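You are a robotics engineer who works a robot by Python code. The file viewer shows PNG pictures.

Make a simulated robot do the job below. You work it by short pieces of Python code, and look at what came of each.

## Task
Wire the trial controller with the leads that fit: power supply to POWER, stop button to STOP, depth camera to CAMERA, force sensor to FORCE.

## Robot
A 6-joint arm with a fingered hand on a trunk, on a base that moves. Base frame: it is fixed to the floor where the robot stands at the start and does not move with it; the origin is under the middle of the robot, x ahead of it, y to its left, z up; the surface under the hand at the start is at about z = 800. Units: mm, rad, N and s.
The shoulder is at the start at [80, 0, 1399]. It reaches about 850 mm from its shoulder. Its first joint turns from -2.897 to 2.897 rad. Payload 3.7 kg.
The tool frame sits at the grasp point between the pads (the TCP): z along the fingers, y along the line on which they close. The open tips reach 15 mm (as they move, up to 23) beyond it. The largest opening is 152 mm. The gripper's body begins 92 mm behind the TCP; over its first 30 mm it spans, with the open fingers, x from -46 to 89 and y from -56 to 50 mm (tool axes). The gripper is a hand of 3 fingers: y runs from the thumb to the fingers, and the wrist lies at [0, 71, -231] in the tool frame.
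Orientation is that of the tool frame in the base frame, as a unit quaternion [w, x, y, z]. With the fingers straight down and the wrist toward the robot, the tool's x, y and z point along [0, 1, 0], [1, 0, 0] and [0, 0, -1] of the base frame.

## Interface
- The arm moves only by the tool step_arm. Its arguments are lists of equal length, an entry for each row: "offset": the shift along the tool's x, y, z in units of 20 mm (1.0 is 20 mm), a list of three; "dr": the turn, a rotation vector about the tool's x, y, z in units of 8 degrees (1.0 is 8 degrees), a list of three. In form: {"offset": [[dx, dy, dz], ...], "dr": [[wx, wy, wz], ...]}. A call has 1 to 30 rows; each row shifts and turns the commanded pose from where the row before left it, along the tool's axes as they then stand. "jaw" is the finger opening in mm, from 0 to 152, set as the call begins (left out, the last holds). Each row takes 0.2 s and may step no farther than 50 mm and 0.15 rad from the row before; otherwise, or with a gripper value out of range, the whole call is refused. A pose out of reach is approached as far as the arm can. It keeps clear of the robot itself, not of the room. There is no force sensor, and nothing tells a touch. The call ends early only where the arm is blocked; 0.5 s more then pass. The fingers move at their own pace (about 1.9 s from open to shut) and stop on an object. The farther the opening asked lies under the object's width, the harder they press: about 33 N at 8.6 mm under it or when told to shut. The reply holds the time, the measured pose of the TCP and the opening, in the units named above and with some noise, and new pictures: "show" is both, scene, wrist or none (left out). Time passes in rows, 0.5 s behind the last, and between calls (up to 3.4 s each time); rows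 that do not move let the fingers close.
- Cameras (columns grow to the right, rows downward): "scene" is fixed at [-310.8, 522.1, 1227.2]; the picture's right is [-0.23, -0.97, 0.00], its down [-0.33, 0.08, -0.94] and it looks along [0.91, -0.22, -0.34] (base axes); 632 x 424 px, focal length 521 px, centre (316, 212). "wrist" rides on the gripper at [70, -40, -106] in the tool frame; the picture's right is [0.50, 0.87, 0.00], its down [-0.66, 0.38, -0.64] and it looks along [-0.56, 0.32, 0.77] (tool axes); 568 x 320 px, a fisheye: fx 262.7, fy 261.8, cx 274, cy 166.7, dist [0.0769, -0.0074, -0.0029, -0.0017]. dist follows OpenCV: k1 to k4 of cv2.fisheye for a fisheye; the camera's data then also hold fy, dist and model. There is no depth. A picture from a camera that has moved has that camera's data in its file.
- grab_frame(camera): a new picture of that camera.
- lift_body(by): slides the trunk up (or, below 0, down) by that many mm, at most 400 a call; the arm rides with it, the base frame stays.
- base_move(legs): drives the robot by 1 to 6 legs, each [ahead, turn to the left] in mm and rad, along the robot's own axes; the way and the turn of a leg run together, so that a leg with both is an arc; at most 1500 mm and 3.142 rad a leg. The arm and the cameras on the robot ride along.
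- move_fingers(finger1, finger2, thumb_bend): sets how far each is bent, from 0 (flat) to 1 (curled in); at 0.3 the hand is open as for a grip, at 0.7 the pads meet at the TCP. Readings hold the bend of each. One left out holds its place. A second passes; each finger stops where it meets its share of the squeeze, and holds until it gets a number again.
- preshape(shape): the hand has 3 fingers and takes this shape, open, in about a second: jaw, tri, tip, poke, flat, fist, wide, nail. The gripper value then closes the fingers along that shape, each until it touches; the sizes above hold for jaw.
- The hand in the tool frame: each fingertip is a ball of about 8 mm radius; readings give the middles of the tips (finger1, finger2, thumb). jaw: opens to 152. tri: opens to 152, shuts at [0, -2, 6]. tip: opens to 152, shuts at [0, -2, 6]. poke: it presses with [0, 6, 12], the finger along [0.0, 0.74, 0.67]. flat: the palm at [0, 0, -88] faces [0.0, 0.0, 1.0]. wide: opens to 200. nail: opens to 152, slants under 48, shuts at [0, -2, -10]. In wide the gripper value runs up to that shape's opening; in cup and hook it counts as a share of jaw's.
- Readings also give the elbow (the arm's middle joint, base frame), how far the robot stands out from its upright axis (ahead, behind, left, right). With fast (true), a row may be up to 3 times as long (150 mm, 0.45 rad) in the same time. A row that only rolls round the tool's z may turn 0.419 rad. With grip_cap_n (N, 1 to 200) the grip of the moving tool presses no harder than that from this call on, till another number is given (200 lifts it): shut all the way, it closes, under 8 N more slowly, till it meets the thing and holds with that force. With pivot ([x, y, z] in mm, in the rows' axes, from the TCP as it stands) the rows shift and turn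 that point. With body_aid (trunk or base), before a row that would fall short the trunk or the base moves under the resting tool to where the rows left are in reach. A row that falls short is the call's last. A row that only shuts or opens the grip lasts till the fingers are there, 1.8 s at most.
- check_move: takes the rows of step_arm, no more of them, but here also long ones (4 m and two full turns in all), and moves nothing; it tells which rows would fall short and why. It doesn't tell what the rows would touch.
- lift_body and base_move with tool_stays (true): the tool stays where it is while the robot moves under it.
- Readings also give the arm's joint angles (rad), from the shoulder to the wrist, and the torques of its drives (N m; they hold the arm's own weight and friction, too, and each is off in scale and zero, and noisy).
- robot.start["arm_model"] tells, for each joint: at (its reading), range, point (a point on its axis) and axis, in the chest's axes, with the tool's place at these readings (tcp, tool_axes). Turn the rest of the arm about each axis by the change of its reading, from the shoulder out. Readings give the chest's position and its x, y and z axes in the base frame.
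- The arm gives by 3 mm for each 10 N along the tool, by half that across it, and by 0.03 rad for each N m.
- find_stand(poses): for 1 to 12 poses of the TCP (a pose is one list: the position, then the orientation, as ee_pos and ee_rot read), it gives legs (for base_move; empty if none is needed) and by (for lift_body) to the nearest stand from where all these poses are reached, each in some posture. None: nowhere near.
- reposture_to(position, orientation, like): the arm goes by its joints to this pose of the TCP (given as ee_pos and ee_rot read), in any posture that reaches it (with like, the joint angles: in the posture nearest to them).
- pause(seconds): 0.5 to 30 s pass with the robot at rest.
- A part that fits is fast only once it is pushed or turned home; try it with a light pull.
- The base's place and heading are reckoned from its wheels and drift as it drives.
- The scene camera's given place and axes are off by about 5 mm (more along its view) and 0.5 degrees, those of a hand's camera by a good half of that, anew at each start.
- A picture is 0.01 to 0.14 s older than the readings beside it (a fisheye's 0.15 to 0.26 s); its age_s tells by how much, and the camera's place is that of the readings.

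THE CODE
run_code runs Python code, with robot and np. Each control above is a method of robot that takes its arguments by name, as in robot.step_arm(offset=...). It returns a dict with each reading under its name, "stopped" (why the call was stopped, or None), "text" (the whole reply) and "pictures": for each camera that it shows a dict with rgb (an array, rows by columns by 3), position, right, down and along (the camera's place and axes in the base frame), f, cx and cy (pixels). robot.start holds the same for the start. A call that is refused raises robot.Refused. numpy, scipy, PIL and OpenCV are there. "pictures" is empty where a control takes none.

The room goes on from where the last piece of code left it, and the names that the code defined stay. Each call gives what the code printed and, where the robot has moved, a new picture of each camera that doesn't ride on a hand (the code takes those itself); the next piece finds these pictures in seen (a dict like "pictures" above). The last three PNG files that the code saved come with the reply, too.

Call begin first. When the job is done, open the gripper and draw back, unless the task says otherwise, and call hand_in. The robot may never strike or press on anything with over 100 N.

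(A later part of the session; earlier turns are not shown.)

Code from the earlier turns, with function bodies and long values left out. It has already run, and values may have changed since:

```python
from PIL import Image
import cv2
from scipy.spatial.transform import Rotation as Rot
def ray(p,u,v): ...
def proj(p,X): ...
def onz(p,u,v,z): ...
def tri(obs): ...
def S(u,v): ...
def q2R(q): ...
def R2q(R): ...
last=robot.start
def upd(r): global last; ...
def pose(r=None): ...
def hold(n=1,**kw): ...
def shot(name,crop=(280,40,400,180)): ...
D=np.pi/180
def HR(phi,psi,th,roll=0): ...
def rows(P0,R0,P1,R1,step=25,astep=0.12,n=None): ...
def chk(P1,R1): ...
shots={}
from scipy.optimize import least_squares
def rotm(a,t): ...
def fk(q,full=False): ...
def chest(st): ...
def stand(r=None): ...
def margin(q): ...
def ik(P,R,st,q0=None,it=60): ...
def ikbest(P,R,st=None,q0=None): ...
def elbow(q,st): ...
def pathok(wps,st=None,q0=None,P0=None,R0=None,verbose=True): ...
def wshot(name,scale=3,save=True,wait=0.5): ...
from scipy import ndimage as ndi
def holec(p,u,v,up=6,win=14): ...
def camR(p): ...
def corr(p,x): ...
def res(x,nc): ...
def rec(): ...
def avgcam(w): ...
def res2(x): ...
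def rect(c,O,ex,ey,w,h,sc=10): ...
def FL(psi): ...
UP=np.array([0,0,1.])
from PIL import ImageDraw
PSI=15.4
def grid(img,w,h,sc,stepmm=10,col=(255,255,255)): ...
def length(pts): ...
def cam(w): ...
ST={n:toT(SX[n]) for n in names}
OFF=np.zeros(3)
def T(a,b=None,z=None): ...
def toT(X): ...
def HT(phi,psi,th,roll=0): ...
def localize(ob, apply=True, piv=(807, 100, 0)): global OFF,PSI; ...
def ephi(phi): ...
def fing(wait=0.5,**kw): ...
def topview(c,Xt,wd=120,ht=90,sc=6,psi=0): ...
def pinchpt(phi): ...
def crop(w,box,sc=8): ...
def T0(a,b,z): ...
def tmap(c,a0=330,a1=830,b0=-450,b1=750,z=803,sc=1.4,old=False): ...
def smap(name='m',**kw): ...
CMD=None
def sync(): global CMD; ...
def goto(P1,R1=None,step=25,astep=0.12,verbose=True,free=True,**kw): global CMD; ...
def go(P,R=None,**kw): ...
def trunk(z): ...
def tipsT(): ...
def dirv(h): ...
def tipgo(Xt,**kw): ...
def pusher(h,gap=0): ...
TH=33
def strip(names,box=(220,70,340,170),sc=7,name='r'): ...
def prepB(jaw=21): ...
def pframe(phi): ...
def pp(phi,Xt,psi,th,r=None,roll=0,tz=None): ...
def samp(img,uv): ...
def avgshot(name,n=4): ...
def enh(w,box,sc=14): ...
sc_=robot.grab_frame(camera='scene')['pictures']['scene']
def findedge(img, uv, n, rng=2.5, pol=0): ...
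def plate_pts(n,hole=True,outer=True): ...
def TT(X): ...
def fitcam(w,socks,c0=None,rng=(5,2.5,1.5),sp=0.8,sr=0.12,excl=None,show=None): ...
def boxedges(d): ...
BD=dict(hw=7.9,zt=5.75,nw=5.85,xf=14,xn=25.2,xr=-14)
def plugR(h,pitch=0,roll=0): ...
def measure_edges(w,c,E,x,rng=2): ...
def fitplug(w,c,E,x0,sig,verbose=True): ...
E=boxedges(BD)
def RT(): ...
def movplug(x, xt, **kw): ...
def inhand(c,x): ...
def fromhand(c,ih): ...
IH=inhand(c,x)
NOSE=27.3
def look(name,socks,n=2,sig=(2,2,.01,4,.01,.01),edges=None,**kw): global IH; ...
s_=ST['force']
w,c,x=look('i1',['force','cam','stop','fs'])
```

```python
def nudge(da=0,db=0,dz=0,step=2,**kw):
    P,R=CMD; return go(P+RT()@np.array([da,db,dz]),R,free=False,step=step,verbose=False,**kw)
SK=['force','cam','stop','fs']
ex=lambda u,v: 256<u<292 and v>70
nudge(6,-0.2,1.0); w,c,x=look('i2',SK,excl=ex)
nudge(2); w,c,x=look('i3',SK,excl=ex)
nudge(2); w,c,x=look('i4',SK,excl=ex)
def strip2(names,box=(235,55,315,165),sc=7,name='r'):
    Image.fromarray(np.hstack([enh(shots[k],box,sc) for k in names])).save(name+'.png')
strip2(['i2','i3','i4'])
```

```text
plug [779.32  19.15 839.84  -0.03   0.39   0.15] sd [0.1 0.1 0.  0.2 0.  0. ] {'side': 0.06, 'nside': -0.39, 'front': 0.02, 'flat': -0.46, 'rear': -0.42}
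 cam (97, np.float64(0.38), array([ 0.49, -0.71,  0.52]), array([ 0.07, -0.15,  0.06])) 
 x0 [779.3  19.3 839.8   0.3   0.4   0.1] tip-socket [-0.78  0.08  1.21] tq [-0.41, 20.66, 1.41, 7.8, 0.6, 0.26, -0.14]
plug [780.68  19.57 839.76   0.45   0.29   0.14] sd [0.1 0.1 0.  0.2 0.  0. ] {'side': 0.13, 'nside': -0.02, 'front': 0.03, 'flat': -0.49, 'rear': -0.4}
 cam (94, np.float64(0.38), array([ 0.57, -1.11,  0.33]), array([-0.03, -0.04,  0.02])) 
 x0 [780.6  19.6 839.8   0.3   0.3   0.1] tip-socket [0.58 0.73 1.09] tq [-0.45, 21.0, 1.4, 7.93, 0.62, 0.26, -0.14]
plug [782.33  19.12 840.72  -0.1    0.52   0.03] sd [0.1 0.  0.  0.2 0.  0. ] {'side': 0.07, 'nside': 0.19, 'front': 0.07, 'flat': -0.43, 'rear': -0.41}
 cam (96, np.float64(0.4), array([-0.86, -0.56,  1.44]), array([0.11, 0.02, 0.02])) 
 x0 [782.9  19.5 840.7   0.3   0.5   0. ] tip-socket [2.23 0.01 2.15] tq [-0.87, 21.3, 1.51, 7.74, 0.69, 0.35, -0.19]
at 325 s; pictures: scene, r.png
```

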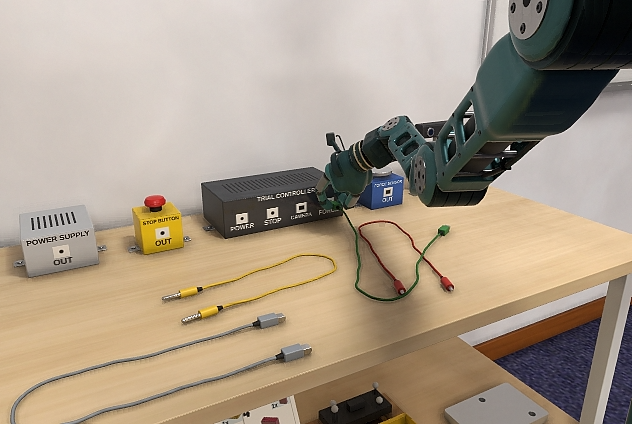

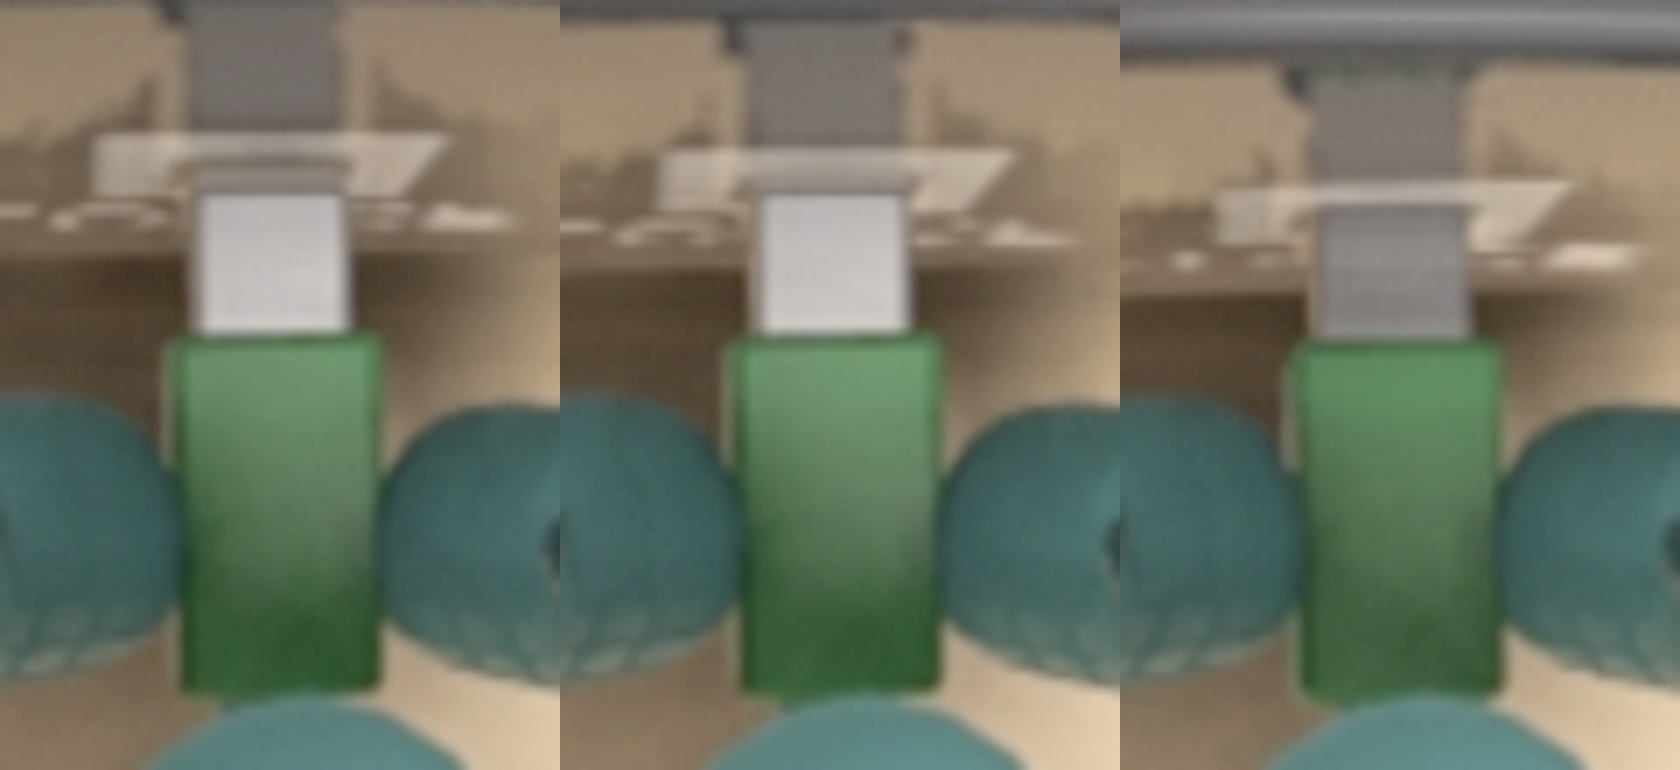

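```python
nudge(0,0,-1.3); nudge(3); w,c,x=look('i5',SK,excl=ex)
nudge(3); w,c,x=look('i6',SK,excl=ex)
nudge(3); w,c,x=look('i7',SK,excl=ex)
strip2(['i5','i6','i7']);print(last['fingertips'])
```

```text
code54:85: RuntimeWarning: Mean of empty slice
  print('plug',x.round(2),'sd',np.sqrt(np.diag(np.linalg.inv(s.jac.T@s.jac))).round(1),{k:round(float(np.nanmean([r for r,e in zip(rs,E) if e[3]==k])),2) for k in dict.fromkeys(e[3] for e in E)})
plug [783.93  19.64 839.32  -0.83   0.56   0.07] sd [0.1 0.1 0.  0.2 0.  0. ] {'side': -0.1, 'nside': 0.11, 'front': nan, 'flat': -0.04, 'rear': -0.28}
 cam (94, np.float64(0.51), array([ 0.04, -0.53,  0.5 ]), array([ 0.23, -0.03,  0.03])) 
 x0 [785.4  19.9 839.3   0.3   0.6   0.1] tip-socket [3.83 0.19 0.77] tq [-0.67, 22.04, 1.38, 8.09, 0.7, 0.44, -0.2]
plug [787.96  18.95 839.44   0.01   0.47   0.07] sd [0.1 0.1 0.  0.2 0.  0. ] {'side': -0.11, 'nside': -0.22, 'front': nan, 'flat': nan, 'rear': 0.11}
 cam (92, np.float64(0.48), array([-0.46, -0.76,  0.52]), array([0.1 , 0.02, 0.06])) 
 x0 [788.6  19.2 839.4   0.3   0.5   0.1] tip-socket [ 7.86 -0.1   0.85] tq [-0.68, 22.02, 1.2, 8.25, 0.63, 0.35, -0.19]
plug [792.37  19.5  839.2    0.94   0.38   0.11] sd [0.1 0.1 0.  0.2 0.  0. ] {'side': -0.2, 'nside': 0.34, 'front': 0.14, 'flat': -0.15, 'rear': nan}
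 cam (86, np.float64(0.5), array([-0.06, -0.78,  1.64]), array([ 0.03, -0.01,  0.11])) 
 x0 [791.2  19.4 839.2   0.3   0.4   0.1] tip-socket [12.26  0.89  0.57] tq [-0.34, 23.16, 1.77, 8.06, 0.74, 0.41, -0.2]
[[14.5, 7.9, 8.1], [17.6, -10.6, -47.3], [0.0, -17.7, 6.7]]
at 330 s; pictures: scene, r.png
```

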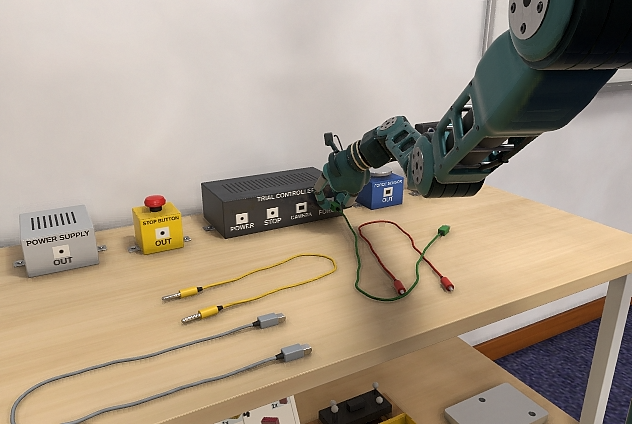

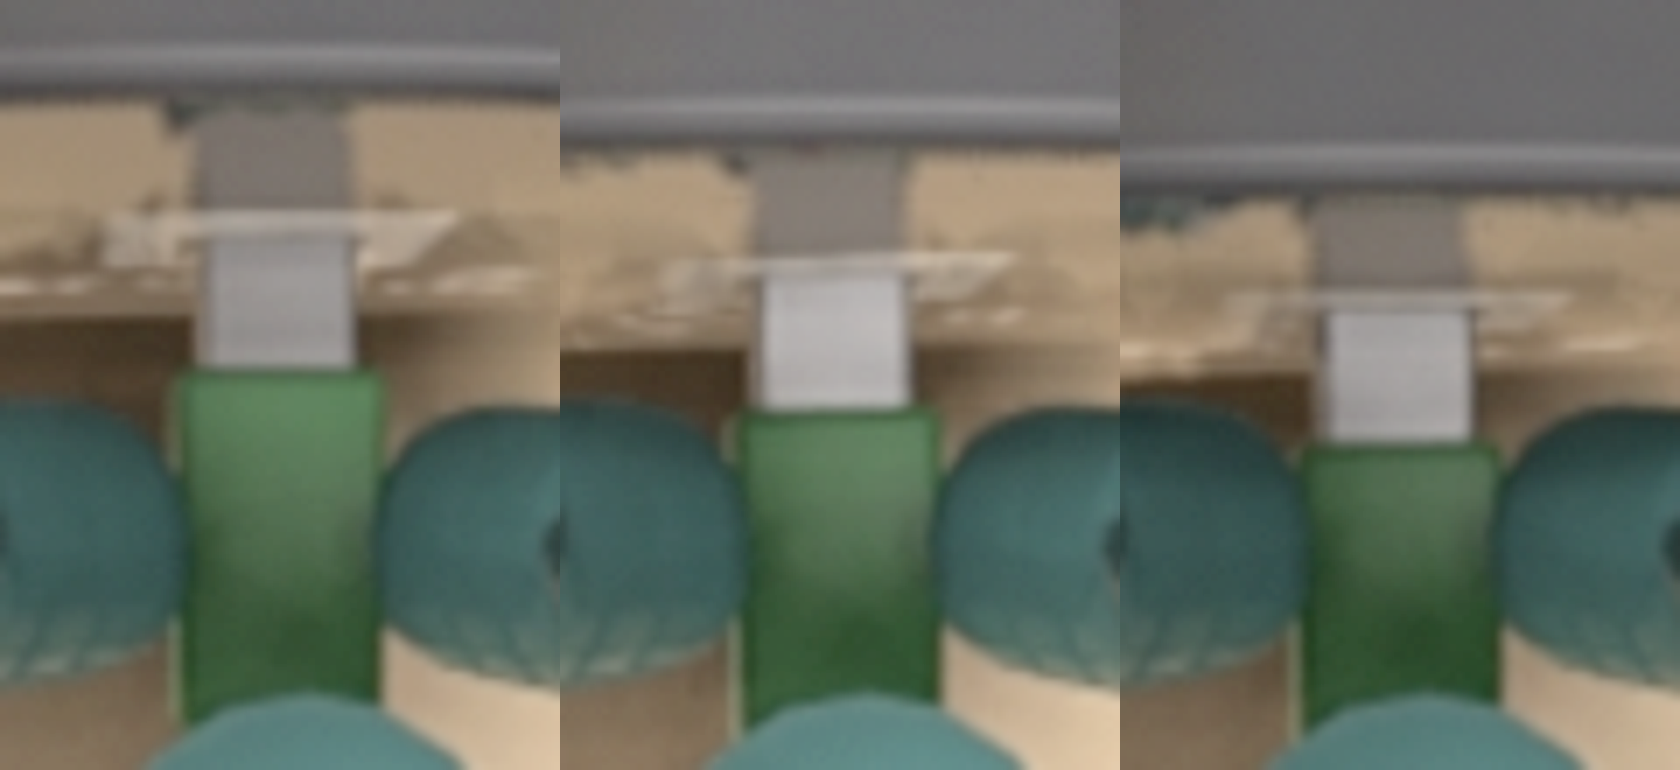

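```python
ex=lambda u,v: 256<u<292 and v>85
def peek(name):
    w=avgshot(name,2);print(name,toT(pose()[0]).round(1),'cmd',toT(CMD[0]).round(1),'tq',last['joint torques'],last['fingertips']);return w
fing(finger1=0.69);peek('j1')
fing(finger1=0.705);peek('j2')
nudge(2.5);peek('j3')
strip2(['j1','j2','j3'])
```

```text
bend [0.71, 1.0, 0.34] tips [[4.4, 2.1, 5.0], [17.6, -10.6, -47.3], [0.2, -25.3, 9.4]] r [ 4.88 20.55 25.3 ]
j1 [776.7  20.4 845. ] cmd [776.8  18.8 844.1] tq [-0.31, 21.65, 1.67, 7.74, 0.64, 0.12, -0.12] [[4.4, 2.1, 5.0], [17.6, -10.6, -47.3], [0.2, -25.3, 9.4]]
bend [0.71, 1.0, 0.34] tips [[3.9, 2.3, 5.9], [17.6, -10.6, -47.3], [0.1, -27.1, 8.7]] r [ 4.53 20.55 27.1 ]
j2 [776.5  20.2 844.9] cmd [776.8  18.8 844.1] tq [-0.95, 22.24, 1.5, 7.78, 0.75, 0.17, -0.16] [[3.9, 2.3, 5.9], [17.6, -10.6, -47.3], [0.1, -27.1, 8.7]]
j3 [779.5  20.2 846.3] cmd [779.3  18.8 844.1] tq [-0.41, 21.08, 1.54, 7.79, 0.65, 0.18, -0.09] [[8.2, 5.5, 6.7], [17.6, -10.6, -47.3], [-0.5, -25.1, 8.7]]
at 336 s; pictures: scene, r.png
```

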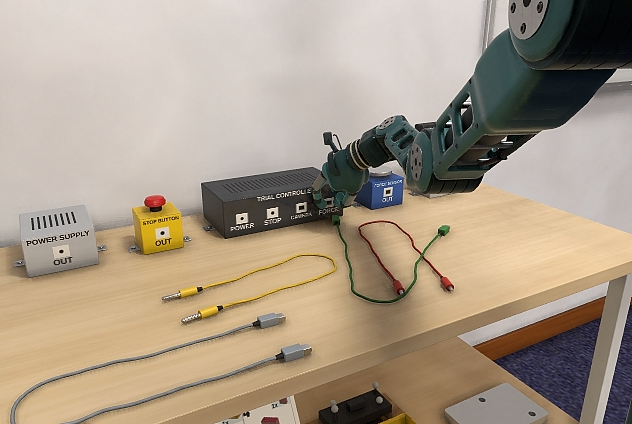

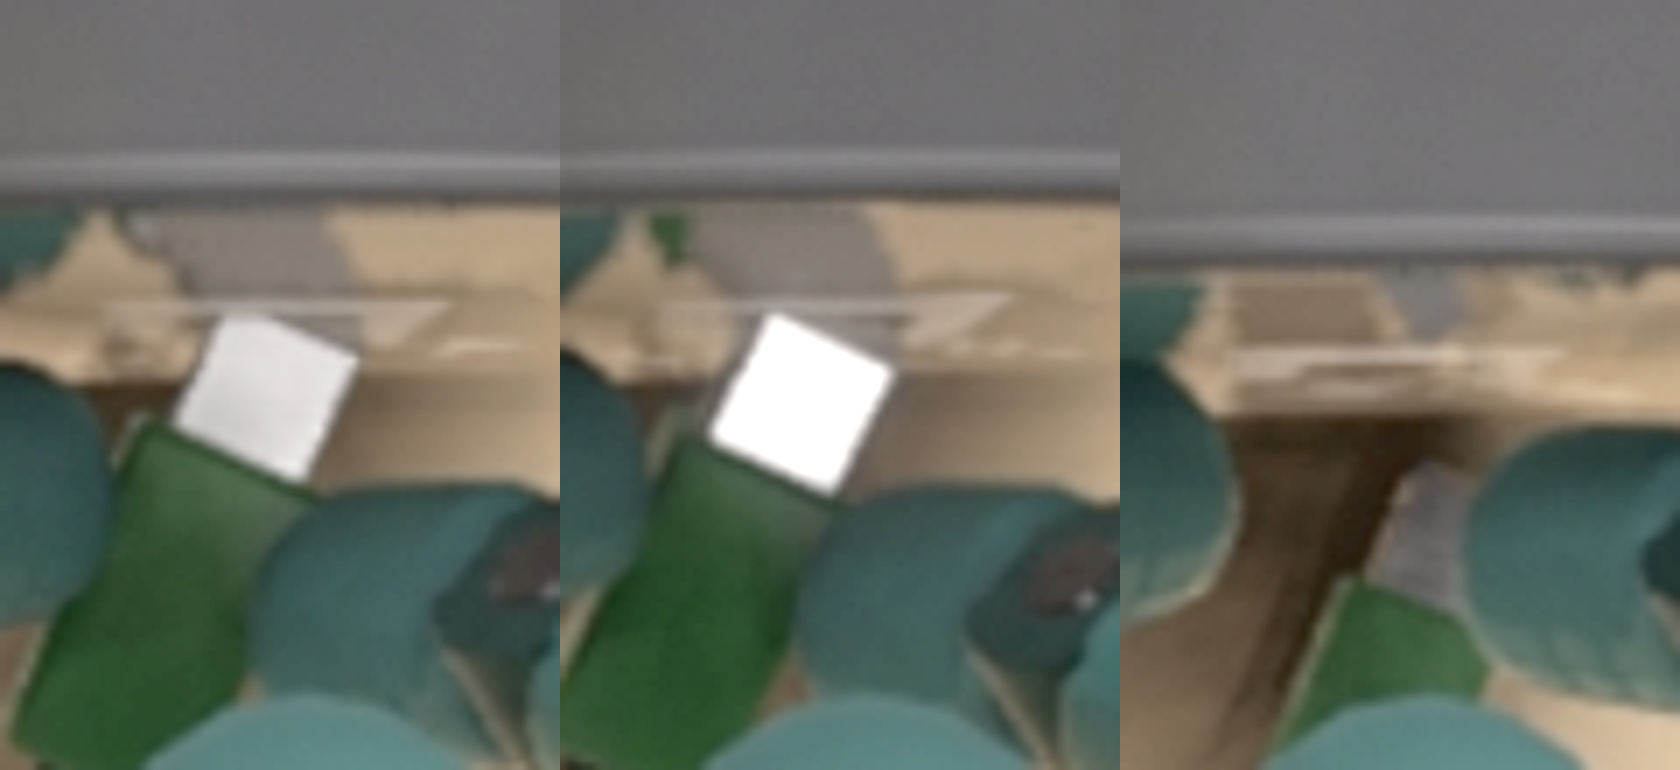

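```python
nudge(-15,0,5,step=5);print(last['fingertips'])
fing(thumb_bend=0.55,finger1=0.57)
go(*pp(-30,(755,25,850),-10,TH),step=8)
w=wshot('k1');tmap(cam(w),720,820,-30,80,812.3,9).save('m.png')
```

```text
[[8.0, 4.0, 6.7], [17.6, -10.6, -47.3], [-0.5, -25.1, 8.7]]
bend [0.56, 1.0, 0.56] tips [[30.3, 16.4, 6.5], [17.6, -10.6, -47.3], [-0.1, -29.2, 0.0]] r [34.45 20.55 29.2 ]
at [744.6  28.5 850.7] err [-0.6  1.8  0. ] aerr [0.1 0.1 0.1] q [ 0.39  0.66  0.    1.15  0.87 -1.13  1.6 ]
at 340 s; pictures: scene, k1.png, m.png
```

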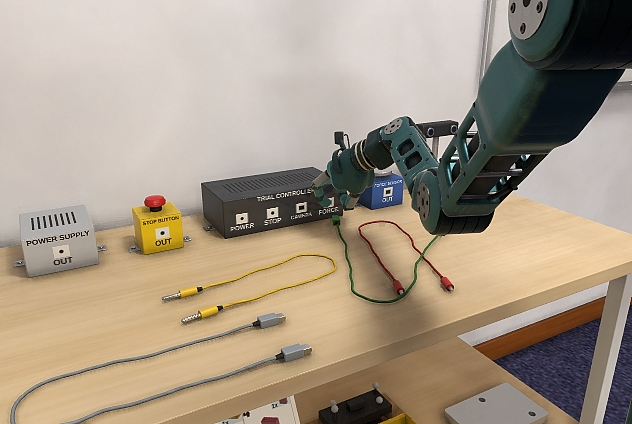

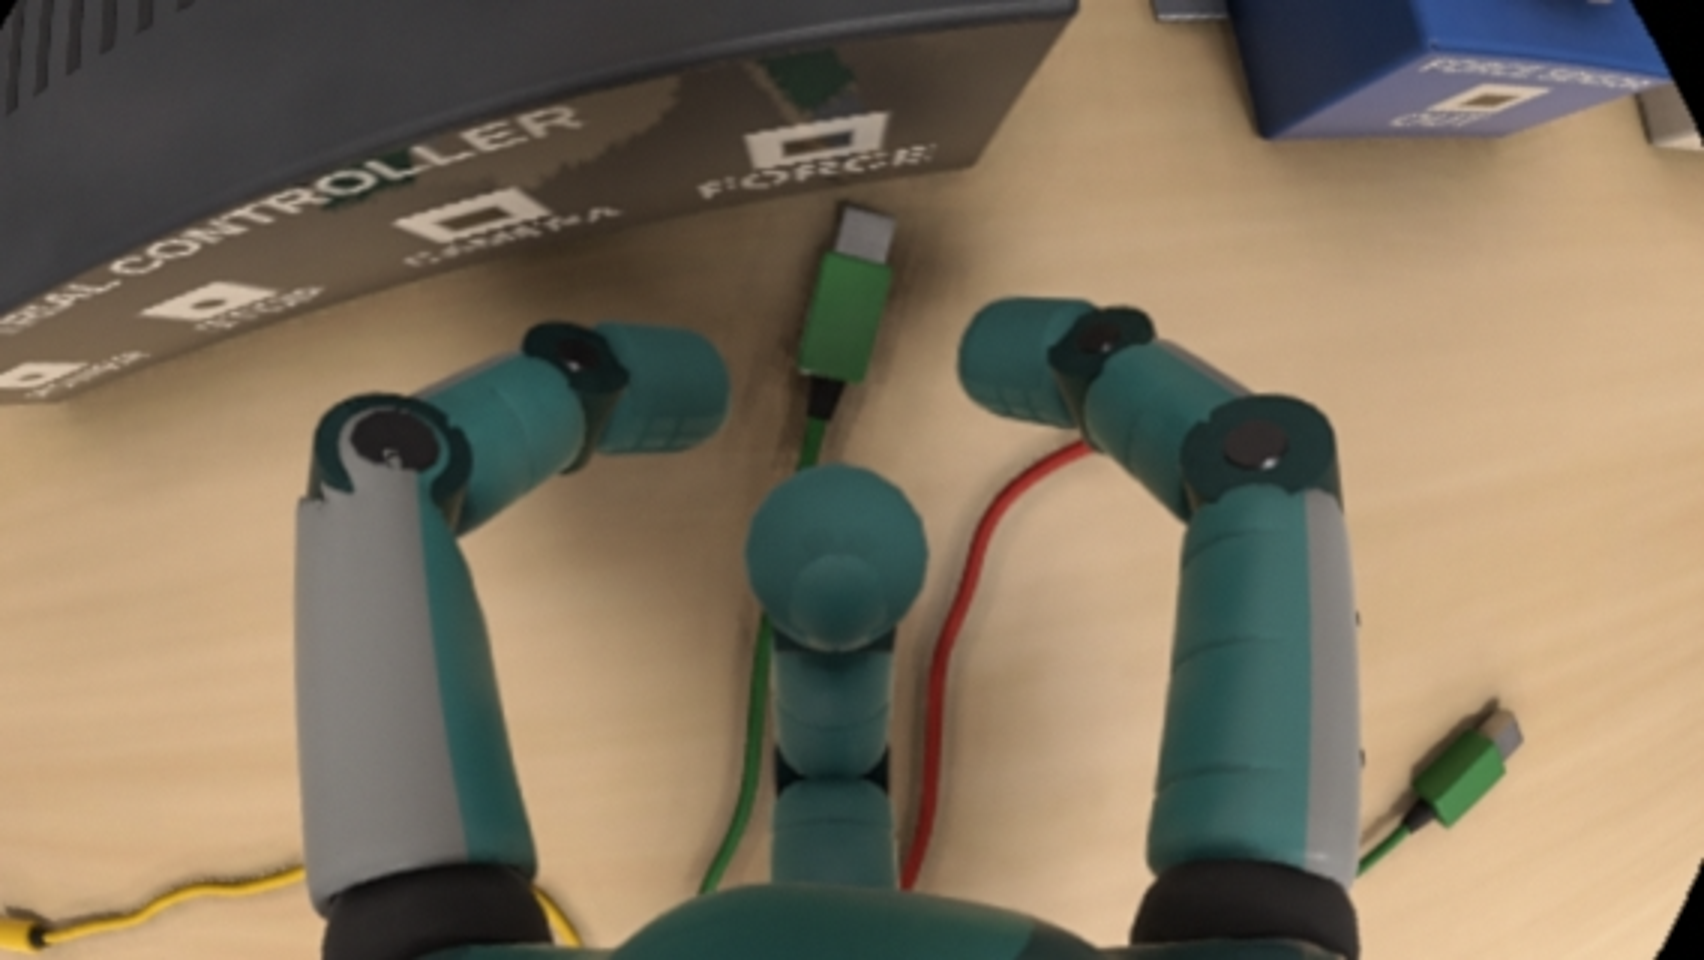

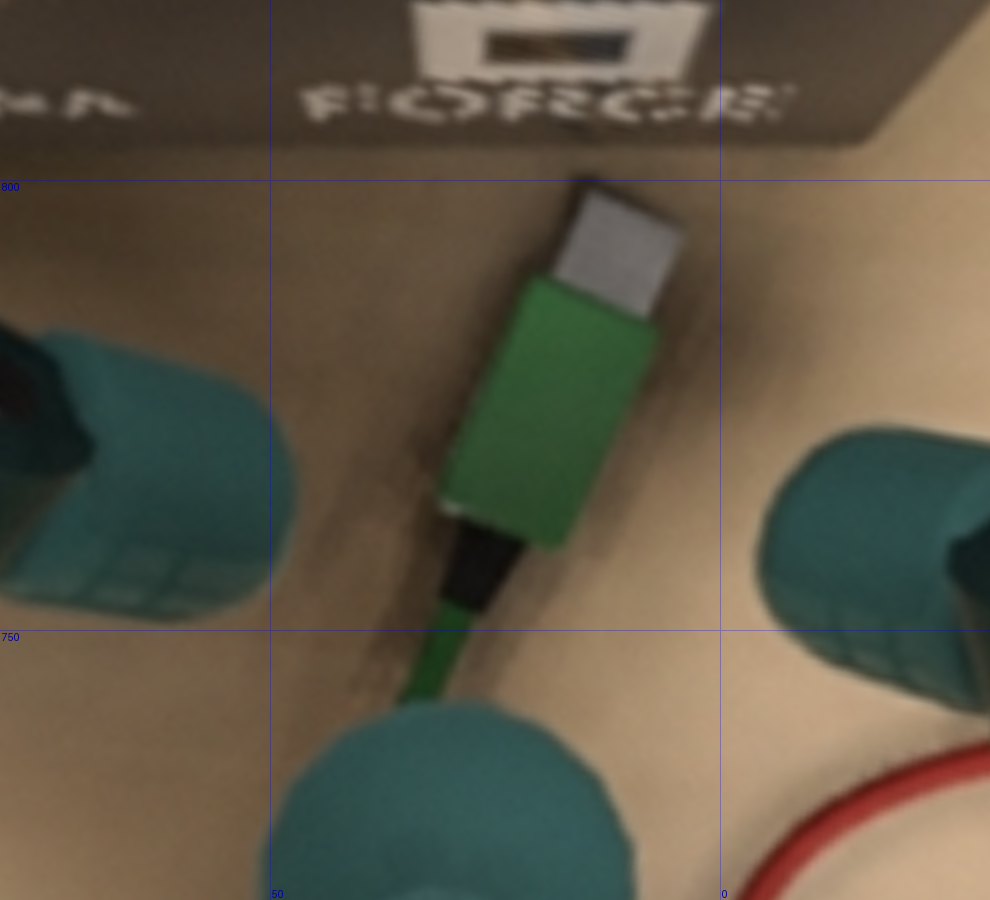

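```python
x=fitplug(w,cam(w),E,(774.3,18.8,806.75,-22.5,0,0),np.array([3,3,.01,5,.01,.01]))
def pb(Xt,psi,th,k=11,r=16,tz=3.5,phi=-30):
    e=ephi(phi); ez=np.array([0,0,1.]); er=np.cross(ez,e); er2=np.cos(k*D)*er+np.sin(k*D)*ez
    R=HT(0,psi,th)@np.stack([e,er2,np.cross(e,er2)],1).T
    return T(Xt)-R@(e*r/2+np.array([0,0,tz])),R
h=x[3];C=np.r_[x[:2],0]-3*dirv(h)
fing(thumb_bend=0.59,finger1=0.61)
go(*pb(C+[0,0,825],h,TH),step=8)
go(*pb(C+[0,0,810.5],h,TH),step=4,free=False);print(tipsT(),last['joint torques'])
ns=[]
for tb,fb in[(0.62,0.645),(0.635,0.66),(0.65,0.675),(0.665,0.69)]:
    fing(thumb_bend=tb,finger1=fb);print(tipsT()[[0,2]].ravel(),last['joint torques']);ns.append('h%d'%len(ns));wshot(ns[-1],save=False,wait=0)
strip(ns)
```

```text
plug [773.9   19.06 806.75 -23.77  -0.     0.  ] sd [0.1 0.1 0.  0.3 0.  0. ] {'side': -0.29, 'nside': -0.05, 'front': 0.26, 'flat': -0.26, 'rear': 0.07}
bend [0.61, 1.0, 0.6] tips [[22.1, 13.2, 6.0], [17.6, -10.6, -47.3], [-0.7, -22.0, 0.1]] r [25.74 20.55 22.01]
at [764.1  25.9 824.6] err [0.5 1.6 1.1] aerr [-0.  -0.1  0.1] q [ 0.22  0.68  0.    1.05  0.36 -0.78  2.  ]
at [763.8  24.1 808. ] err [ 0.2 -0.2 -1. ] aerr [-0.1 -0.  -0.3] q [ 0.22  0.68  0.    0.99  0.37 -0.72  1.98]
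[[764.7  -1.7 813.5]
 [760.3  36.  858. ]
 [781.4  37.1 810.4]] [-0.86, 20.48, 1.46, 8.15, 0.29, 0.54, -0.13]
bend [0.64, 1.0, 0.63] tips [[17.1, 10.4, 5.0], [17.6, -10.6, -47.3], [0.3, -17.2, 0.6]] r [20.01 20.55 17.2 ]
[764.6   4.1 812.2 778.2  33.6 810.3] [-0.6, 20.44, 1.44, 8.23, 0.14, 0.46, -0.09]
bend [0.63, 1.0, 0.66] tips [[18.4, 10.2, 8.3], [17.6, -10.6, -47.3], [-0.1, -11.6, -0.1]] r [21.04 20.55 11.6 ]
[767.2   2.3 811.  773.7  31.4 810.6] [-0.52, 20.2, 1.37, 7.92, 0.12, 0.41, -0.06]
bend [0.64, 1.0, 0.65] tips [[15.7, 8.2, 8.1], [17.6, -10.6, -47.3], [-0.1, -11.6, -0.1]] r [17.71 20.55 11.6 ]
[767.5   5.2 809.8 773.6  31.1 810.5] [-0.34, 17.61, 1.28, 7.16, 0.16, 0.08, 0.01]
bend [0.6, 1.0, 0.68] tips [[21.2, 12.1, 12.5], [17.6, -10.6, -47.3], [0.3, -5.6, -1.1]] r [24.41 20.55  5.61]
[768.3  -2.3 809.2 768.3  28.2 811.2] [-0.08, 18.29, 1.38, 6.41, 0.11, 0.17, 0.0]
at 350 s; pictures: scene, r.png
```

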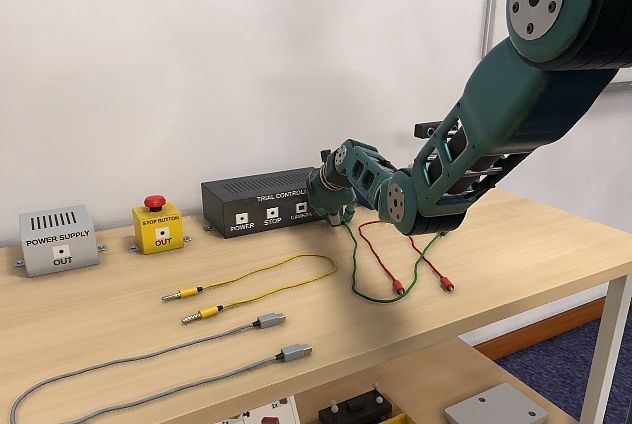

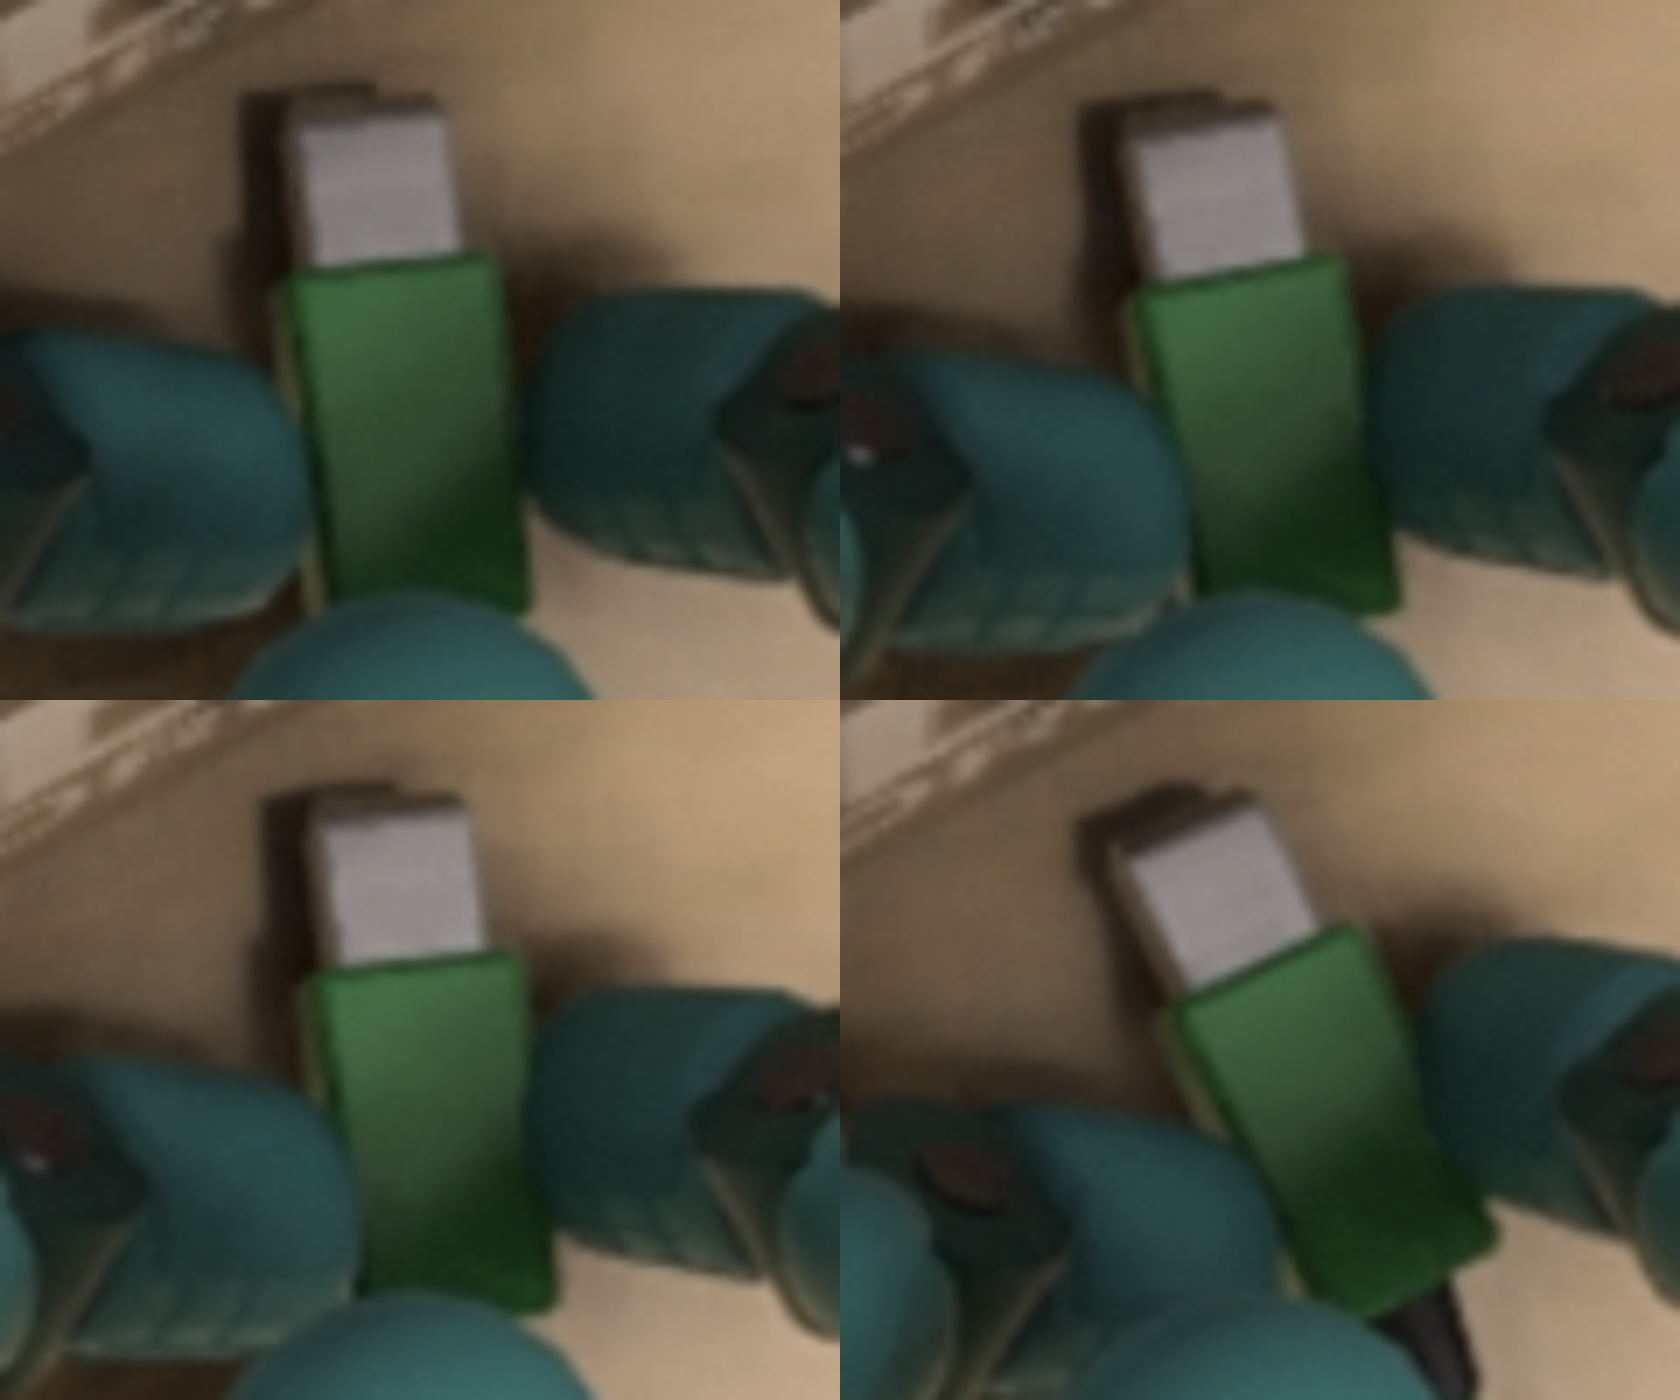

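```python
fing(thumb_bend=0.55,finger1=0.56)
go(*pb(C+[-10,0,860],h,TH),step=8)
def pa(Xt,psi,th=42,r=16,tz=9.5,roll=0):
    R=HT(270,psi,th,roll); return T(Xt)-R@np.array([0,r/2,tz]),R
for z in[1243,1300,1360,1420]:
    st=stand()[:3]+(z,);q0,e=ik(*pose(),st);print(z,round(e))
    pathok([(T(740,15,900),HT(-30,0,35)),pa((740,15,900),0),pa((770,15,810),-2),pa((790,19,843),0)],st=st,q0=q0)
```

```text
bend [0.56, 1.0, 0.57] tips [[30.0, 17.3, 7.2], [17.6, -10.6, -47.3], [-0.4, -29.2, 1.3]] r [34.63 20.55 29.2 ]
at [752.8  23.8 858. ] err [-0.8 -0.5 -0.5] aerr [ 0.1 -0.1 -0.2] q [ 0.22  0.65  0.    1.22  0.31 -0.92  2.07]
1243 0
  q [ 0.46  0.74  0.    1.18  0.98 -1.36  1.5 ] worst 0.0 margin 0.65 jump 0.09 elbow [ 347.   68. 1014.] min 991
  q [ 0.39  0.5   0.    1.5   0.63 -0.68  2.57] worst 0.0 margin 0.43 jump 0.1 elbow [298. 109. 960.] min 960
  q [ 0.35  0.55  0.    1.06  1.04 -0.35  2.09] worst 0.1 margin 0.43 jump 0.14 elbow [315. 110. 971.] min 960
  q [ 0.34  0.63  0.    1.05  0.94 -0.41  2.19] worst 0.1 margin 0.43 jump 0.14 elbow [333. 106. 987.] min 960
1300 0
  q [ 0.46  0.71  0.    1.01  1.02 -1.25  1.33] worst 0.0 margin 0.76 jump 0.1 elbow [ 342.   70. 1065.] min 1043
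  q [ 0.39  0.46  0.    1.34  0.81 -0.53  2.35] worst 0.0 margin 0.66 jump 0.1 elbow [ 289.  112. 1010.] min 1010
  q [ 0.35  0.62  0.    0.72  1.85 -0.32  1.23] worst 0.1 margin 0.66 jump 0.33 elbow [ 331.  105. 1042.] min 1010
  q [ 0.34  0.67  0.    0.75  1.58 -0.33  1.51] worst 0.1 margin 0.66 jump 0.33 elbow [ 343.  102. 1054.] min 1010
1360 0
  q [ 0.46  0.75  0.    0.71  1.12 -1.12  1.08] worst 0.0 margin 0.67 jump 0.11 elbow [ 349.   67. 1134.] min 1109
  q [ 0.39  0.47  0.    1.11  1.21 -0.4   1.91] worst 0.0 margin 0.67 jump 0.11 elbow [ 290.  112. 1071.] min 1071
  q [ 0.35  0.82  0.    0.09  2.61 -0.57  0.41] worst 23.5 margin 0.05 jump 0.35 elbow [ 376.   89. 1153.] min 1071
  q [ 0.34  0.86  0.    0.12  2.49 -0.52  0.53] worst 23.5 margin 0.05 jump 0.35 elbow [ 385.   89. 1165.] min 1071
1420 17
  q [ 0.45  0.93  0.    0.09  1.36 -0.94  0.6 ] worst 13.9 margin 0.05 jump 0.14 elbow [ 383.   53. 1244.] min 1210
  q [ 0.39  0.54  0.    0.73  1.92 -0.4   1.14] worst 13.9 margin 0.05 jump 0.15 elbow [ 310.  104. 1146.] min 1146
  q [ 0.34  0.77  0.    0.08  2.67 -0.57  0.34] worst 63.7 margin 0.05 jump 0.35 elbow [ 366.   95. 1199.] min 1146
  q [ 0.33  0.82  0.    0.08  2.59 -0.55  0.42] worst 63.7 margin 0.05 jump 0.35 elbow [ 377.   93. 1214.] min 1146
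at 353 s; pictures: scene
```

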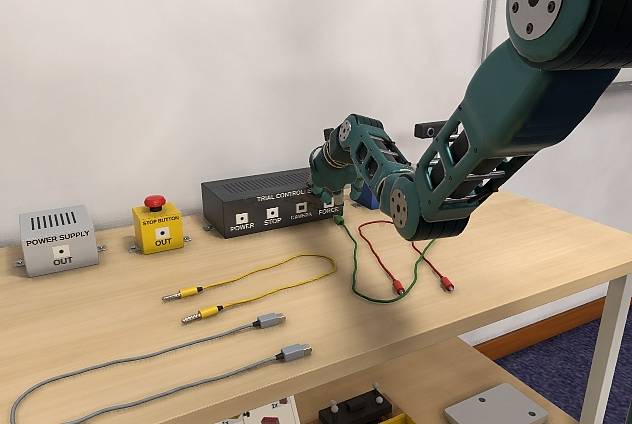

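```python
go(T(740,15,900),HT(-30,0,35))
fing(thumb_bend=0.35,finger1=0.45,wait=0);fing(finger2=0.45);fing(thumb_bend=1.0,wait=1);fing(finger1=0.6,finger2=0.6)
go(*pa((735,15,895),0))
go(*pa((760,15,845),0),step=10)
w=wshot('k2');c=cam(w);tmap(c,720,820,-40,70,812.3,9).save('m.png');print(tipsT())
```

```text
at [741.7  14.8 900.5] err [ 1.7 -0.2  0.5] aerr [-0.1  0.   0.1] q [ 0.46  0.74  0.    1.17  0.98 -1.36  1.49]
bend [0.45, 1.0, 0.31] tips [[47.8, 28.0, 6.0], [17.6, -10.6, -47.3], [0.0, -72.2, 6.0]] r [55.4  20.55 72.2 ]
bend [0.45, 0.46, 0.37] tips [[47.8, 28.0, 6.0], [-47.4, 26.4, 6.2], [-0.5, -77.2, 6.2]] r [55.4  54.26 77.2 ]
bend [0.45, 0.45, 1.0] tips [[47.8, 28.0, 6.0], [-48.5, 28.2, 6.7], [0.2, 28.9, -43.0]] r [55.4 56.1 28.9]
bend [0.6, 0.6, 1.0] tips [[24.3, 13.8, 6.8], [-24.1, 14.1, 5.3], [0.0, 29.0, -39.8]] r [27.95 27.92 29.  ]
at [735.4  15.8 907. ] err [ 0.8  0.8 -0.4] aerr [ 0.2  0.1 -0. ] q [ 0.39  0.48  0.    1.5   0.64 -0.67  2.56]
at [760.3  15.2 857.4] err [ 0.7  0.2 -0. ] aerr [ 0.1 -0.   0. ] q [ 0.37  0.53  0.    1.23  0.85 -0.49  2.3 ]
[[754.4  -9.1 843.4]
 [753.2  39.3 844.4]
 [711.9  15.1 867.8]]
at 366 s; pictures: scene, k2.png, m.png
```

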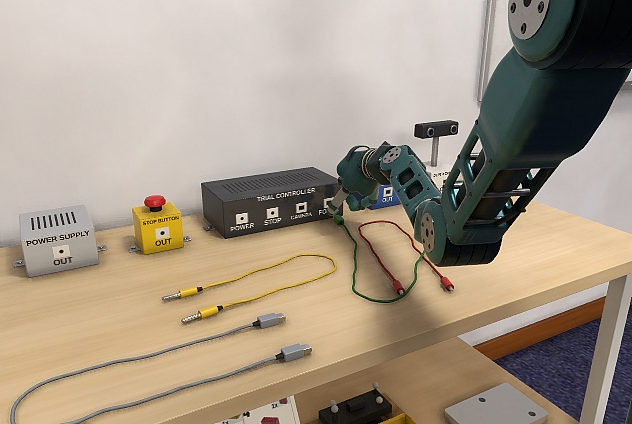

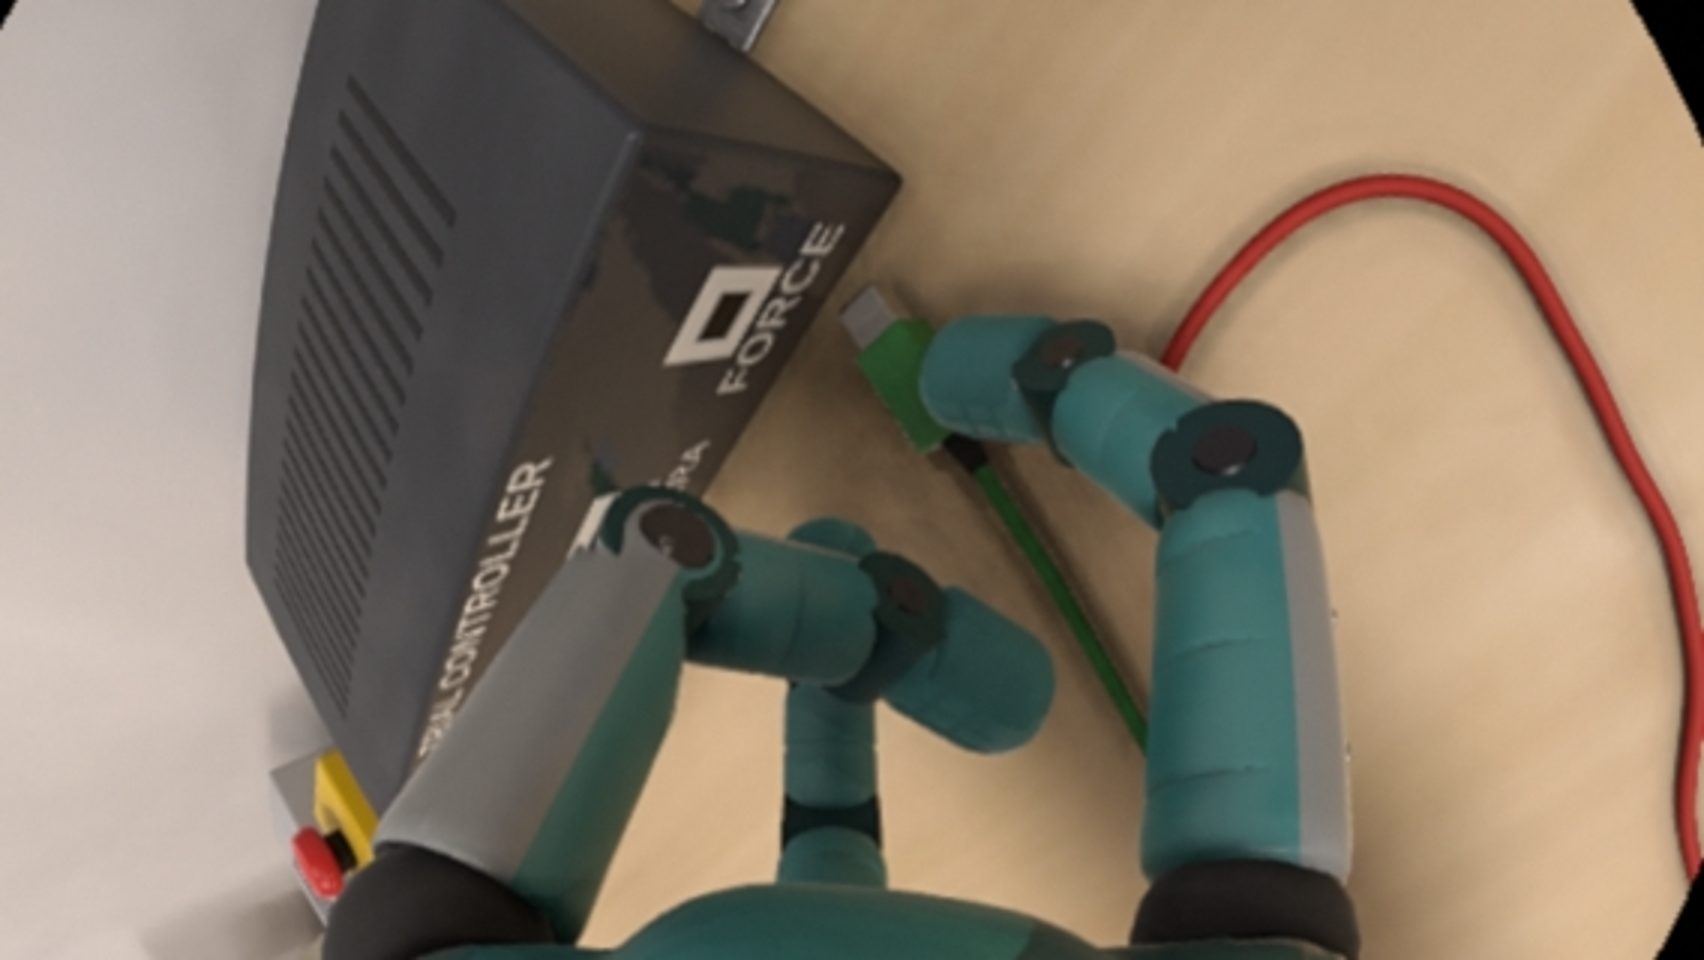

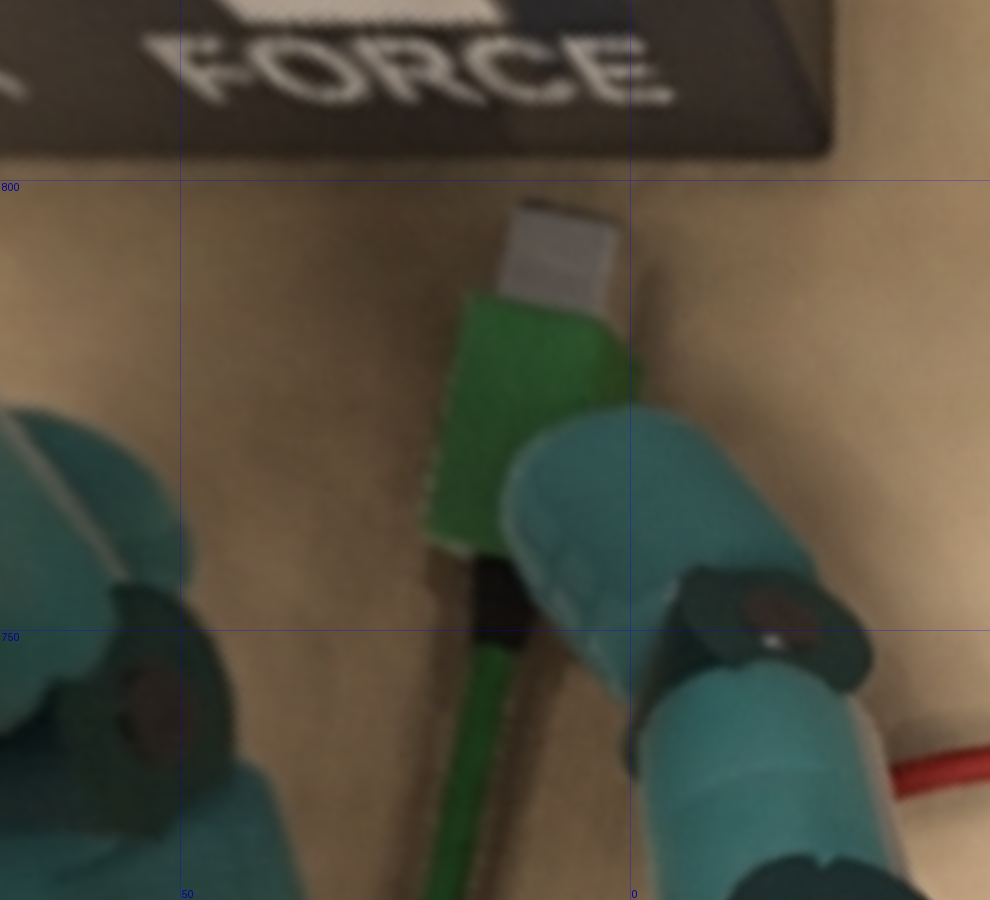

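```python
h=-9.3;C=np.array([772.3,12.55,0])-3.5*dirv(h)
fing(finger1=0.615,finger2=0.615)
go(*pa(C+[0,0,825],h),step=8)
go(*pa(C+[0,0,811.5],h),step=4,free=False);print(tipsT()[:2].ravel(),last['joint torques']);wshot('h0',save=False)
fing(finger1=0.64,finger2=0.64);print(tipsT()[:2].ravel(),last['joint torques'])
go(*pa(C+[0,0,809.5],h),step=2,free=False);print(tipsT()[:2].ravel(),last['joint torques']);wshot('h1',save=False)
fing(finger1=0.72,finger2=0.72);print(tipsT()[:2].ravel(),last['joint torques']);wshot('h2',save=False)
go(*pa(C+[0,0,822],h),step=3,free=False);print(tipsT()[:2].ravel(),last['fingertips'],last['joint torques']);wshot('h3',save=False)
strip(['h0','h1','h2','h3'],box=(220,80,340,190))
```

```text
bend [0.61, 0.61, 1.0] tips [[21.7, 12.6, 6.0], [-21.7, 13.1, 5.7], [0.0, 29.0, -39.8]] r [25.09 25.35 29.  ]
at [769.8  12.  837.5] err [ 1.3 -1.2  0.1] aerr [-0.   0.1  0.1] q [ 0.3   0.53  0.    1.16  0.48 -0.3   2.66]
at [768.7  12.6 824. ] err [ 0.3 -0.6  0.1] aerr [-0.1  0.2  0. ] q [ 0.3   0.53  0.    1.1   0.57 -0.25  2.57]
[759.9  -8.  811.2 766.3  34.9 811. ] [-0.96, 18.97, 1.19, 8.4, 0.22, 0.62, -0.05]
bend [0.64, 0.64, 1.0] tips [[16.8, 10.4, 6.1], [-16.9, 9.4, 6.5], [0.0, 29.0, -39.8]] r [19.76 19.34 29.  ]
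[762.4  -3.3 812.8 768.8  29.8 813.2] [-0.38, 18.49, 1.46, 8.48, 0.16, 0.53, -0.08]
at [769.8  12.9 822.4] err [ 1.4 -0.3  0.5] aerr [-0.1  0.1  0.2] q [ 0.3   0.53  0.    1.1   0.59 -0.24  2.55]
[763.5  -3.1 810.9 769.9  30.  811.3] [-0.5, 18.95, 1.34, 8.08, 0.23, 0.6, -0.1]
bend [0.65, 0.65, 1.0] tips [[13.0, 7.8, 8.0], [-14.4, 8.6, 8.9], [0.0, 29.0, -39.8]] r [15.16 16.77 29.  ]
[764.8   1.  812.5 769.2  28.  811.3] [-0.76, 16.41, 1.25, 6.68, 0.15, 0.22, 0.02]
at [767.3  12.7 833.8] err [-1.1 -0.5 -0.6] aerr [0.  0.2 0.2] q [ 0.3   0.53  0.    1.15  0.49 -0.29  2.65]
[764.8  -0.  822.6 769.1  27.  821.4] [[13.0, 7.8, 8.0], [-14.4, 8.6, 8.9], [0.0, 29.0, -39.8]] [-0.79, 19.0, 1.65, 8.06, 0.23, 0.68, -0.08]
at 376 s; pictures: scene, r.png
```

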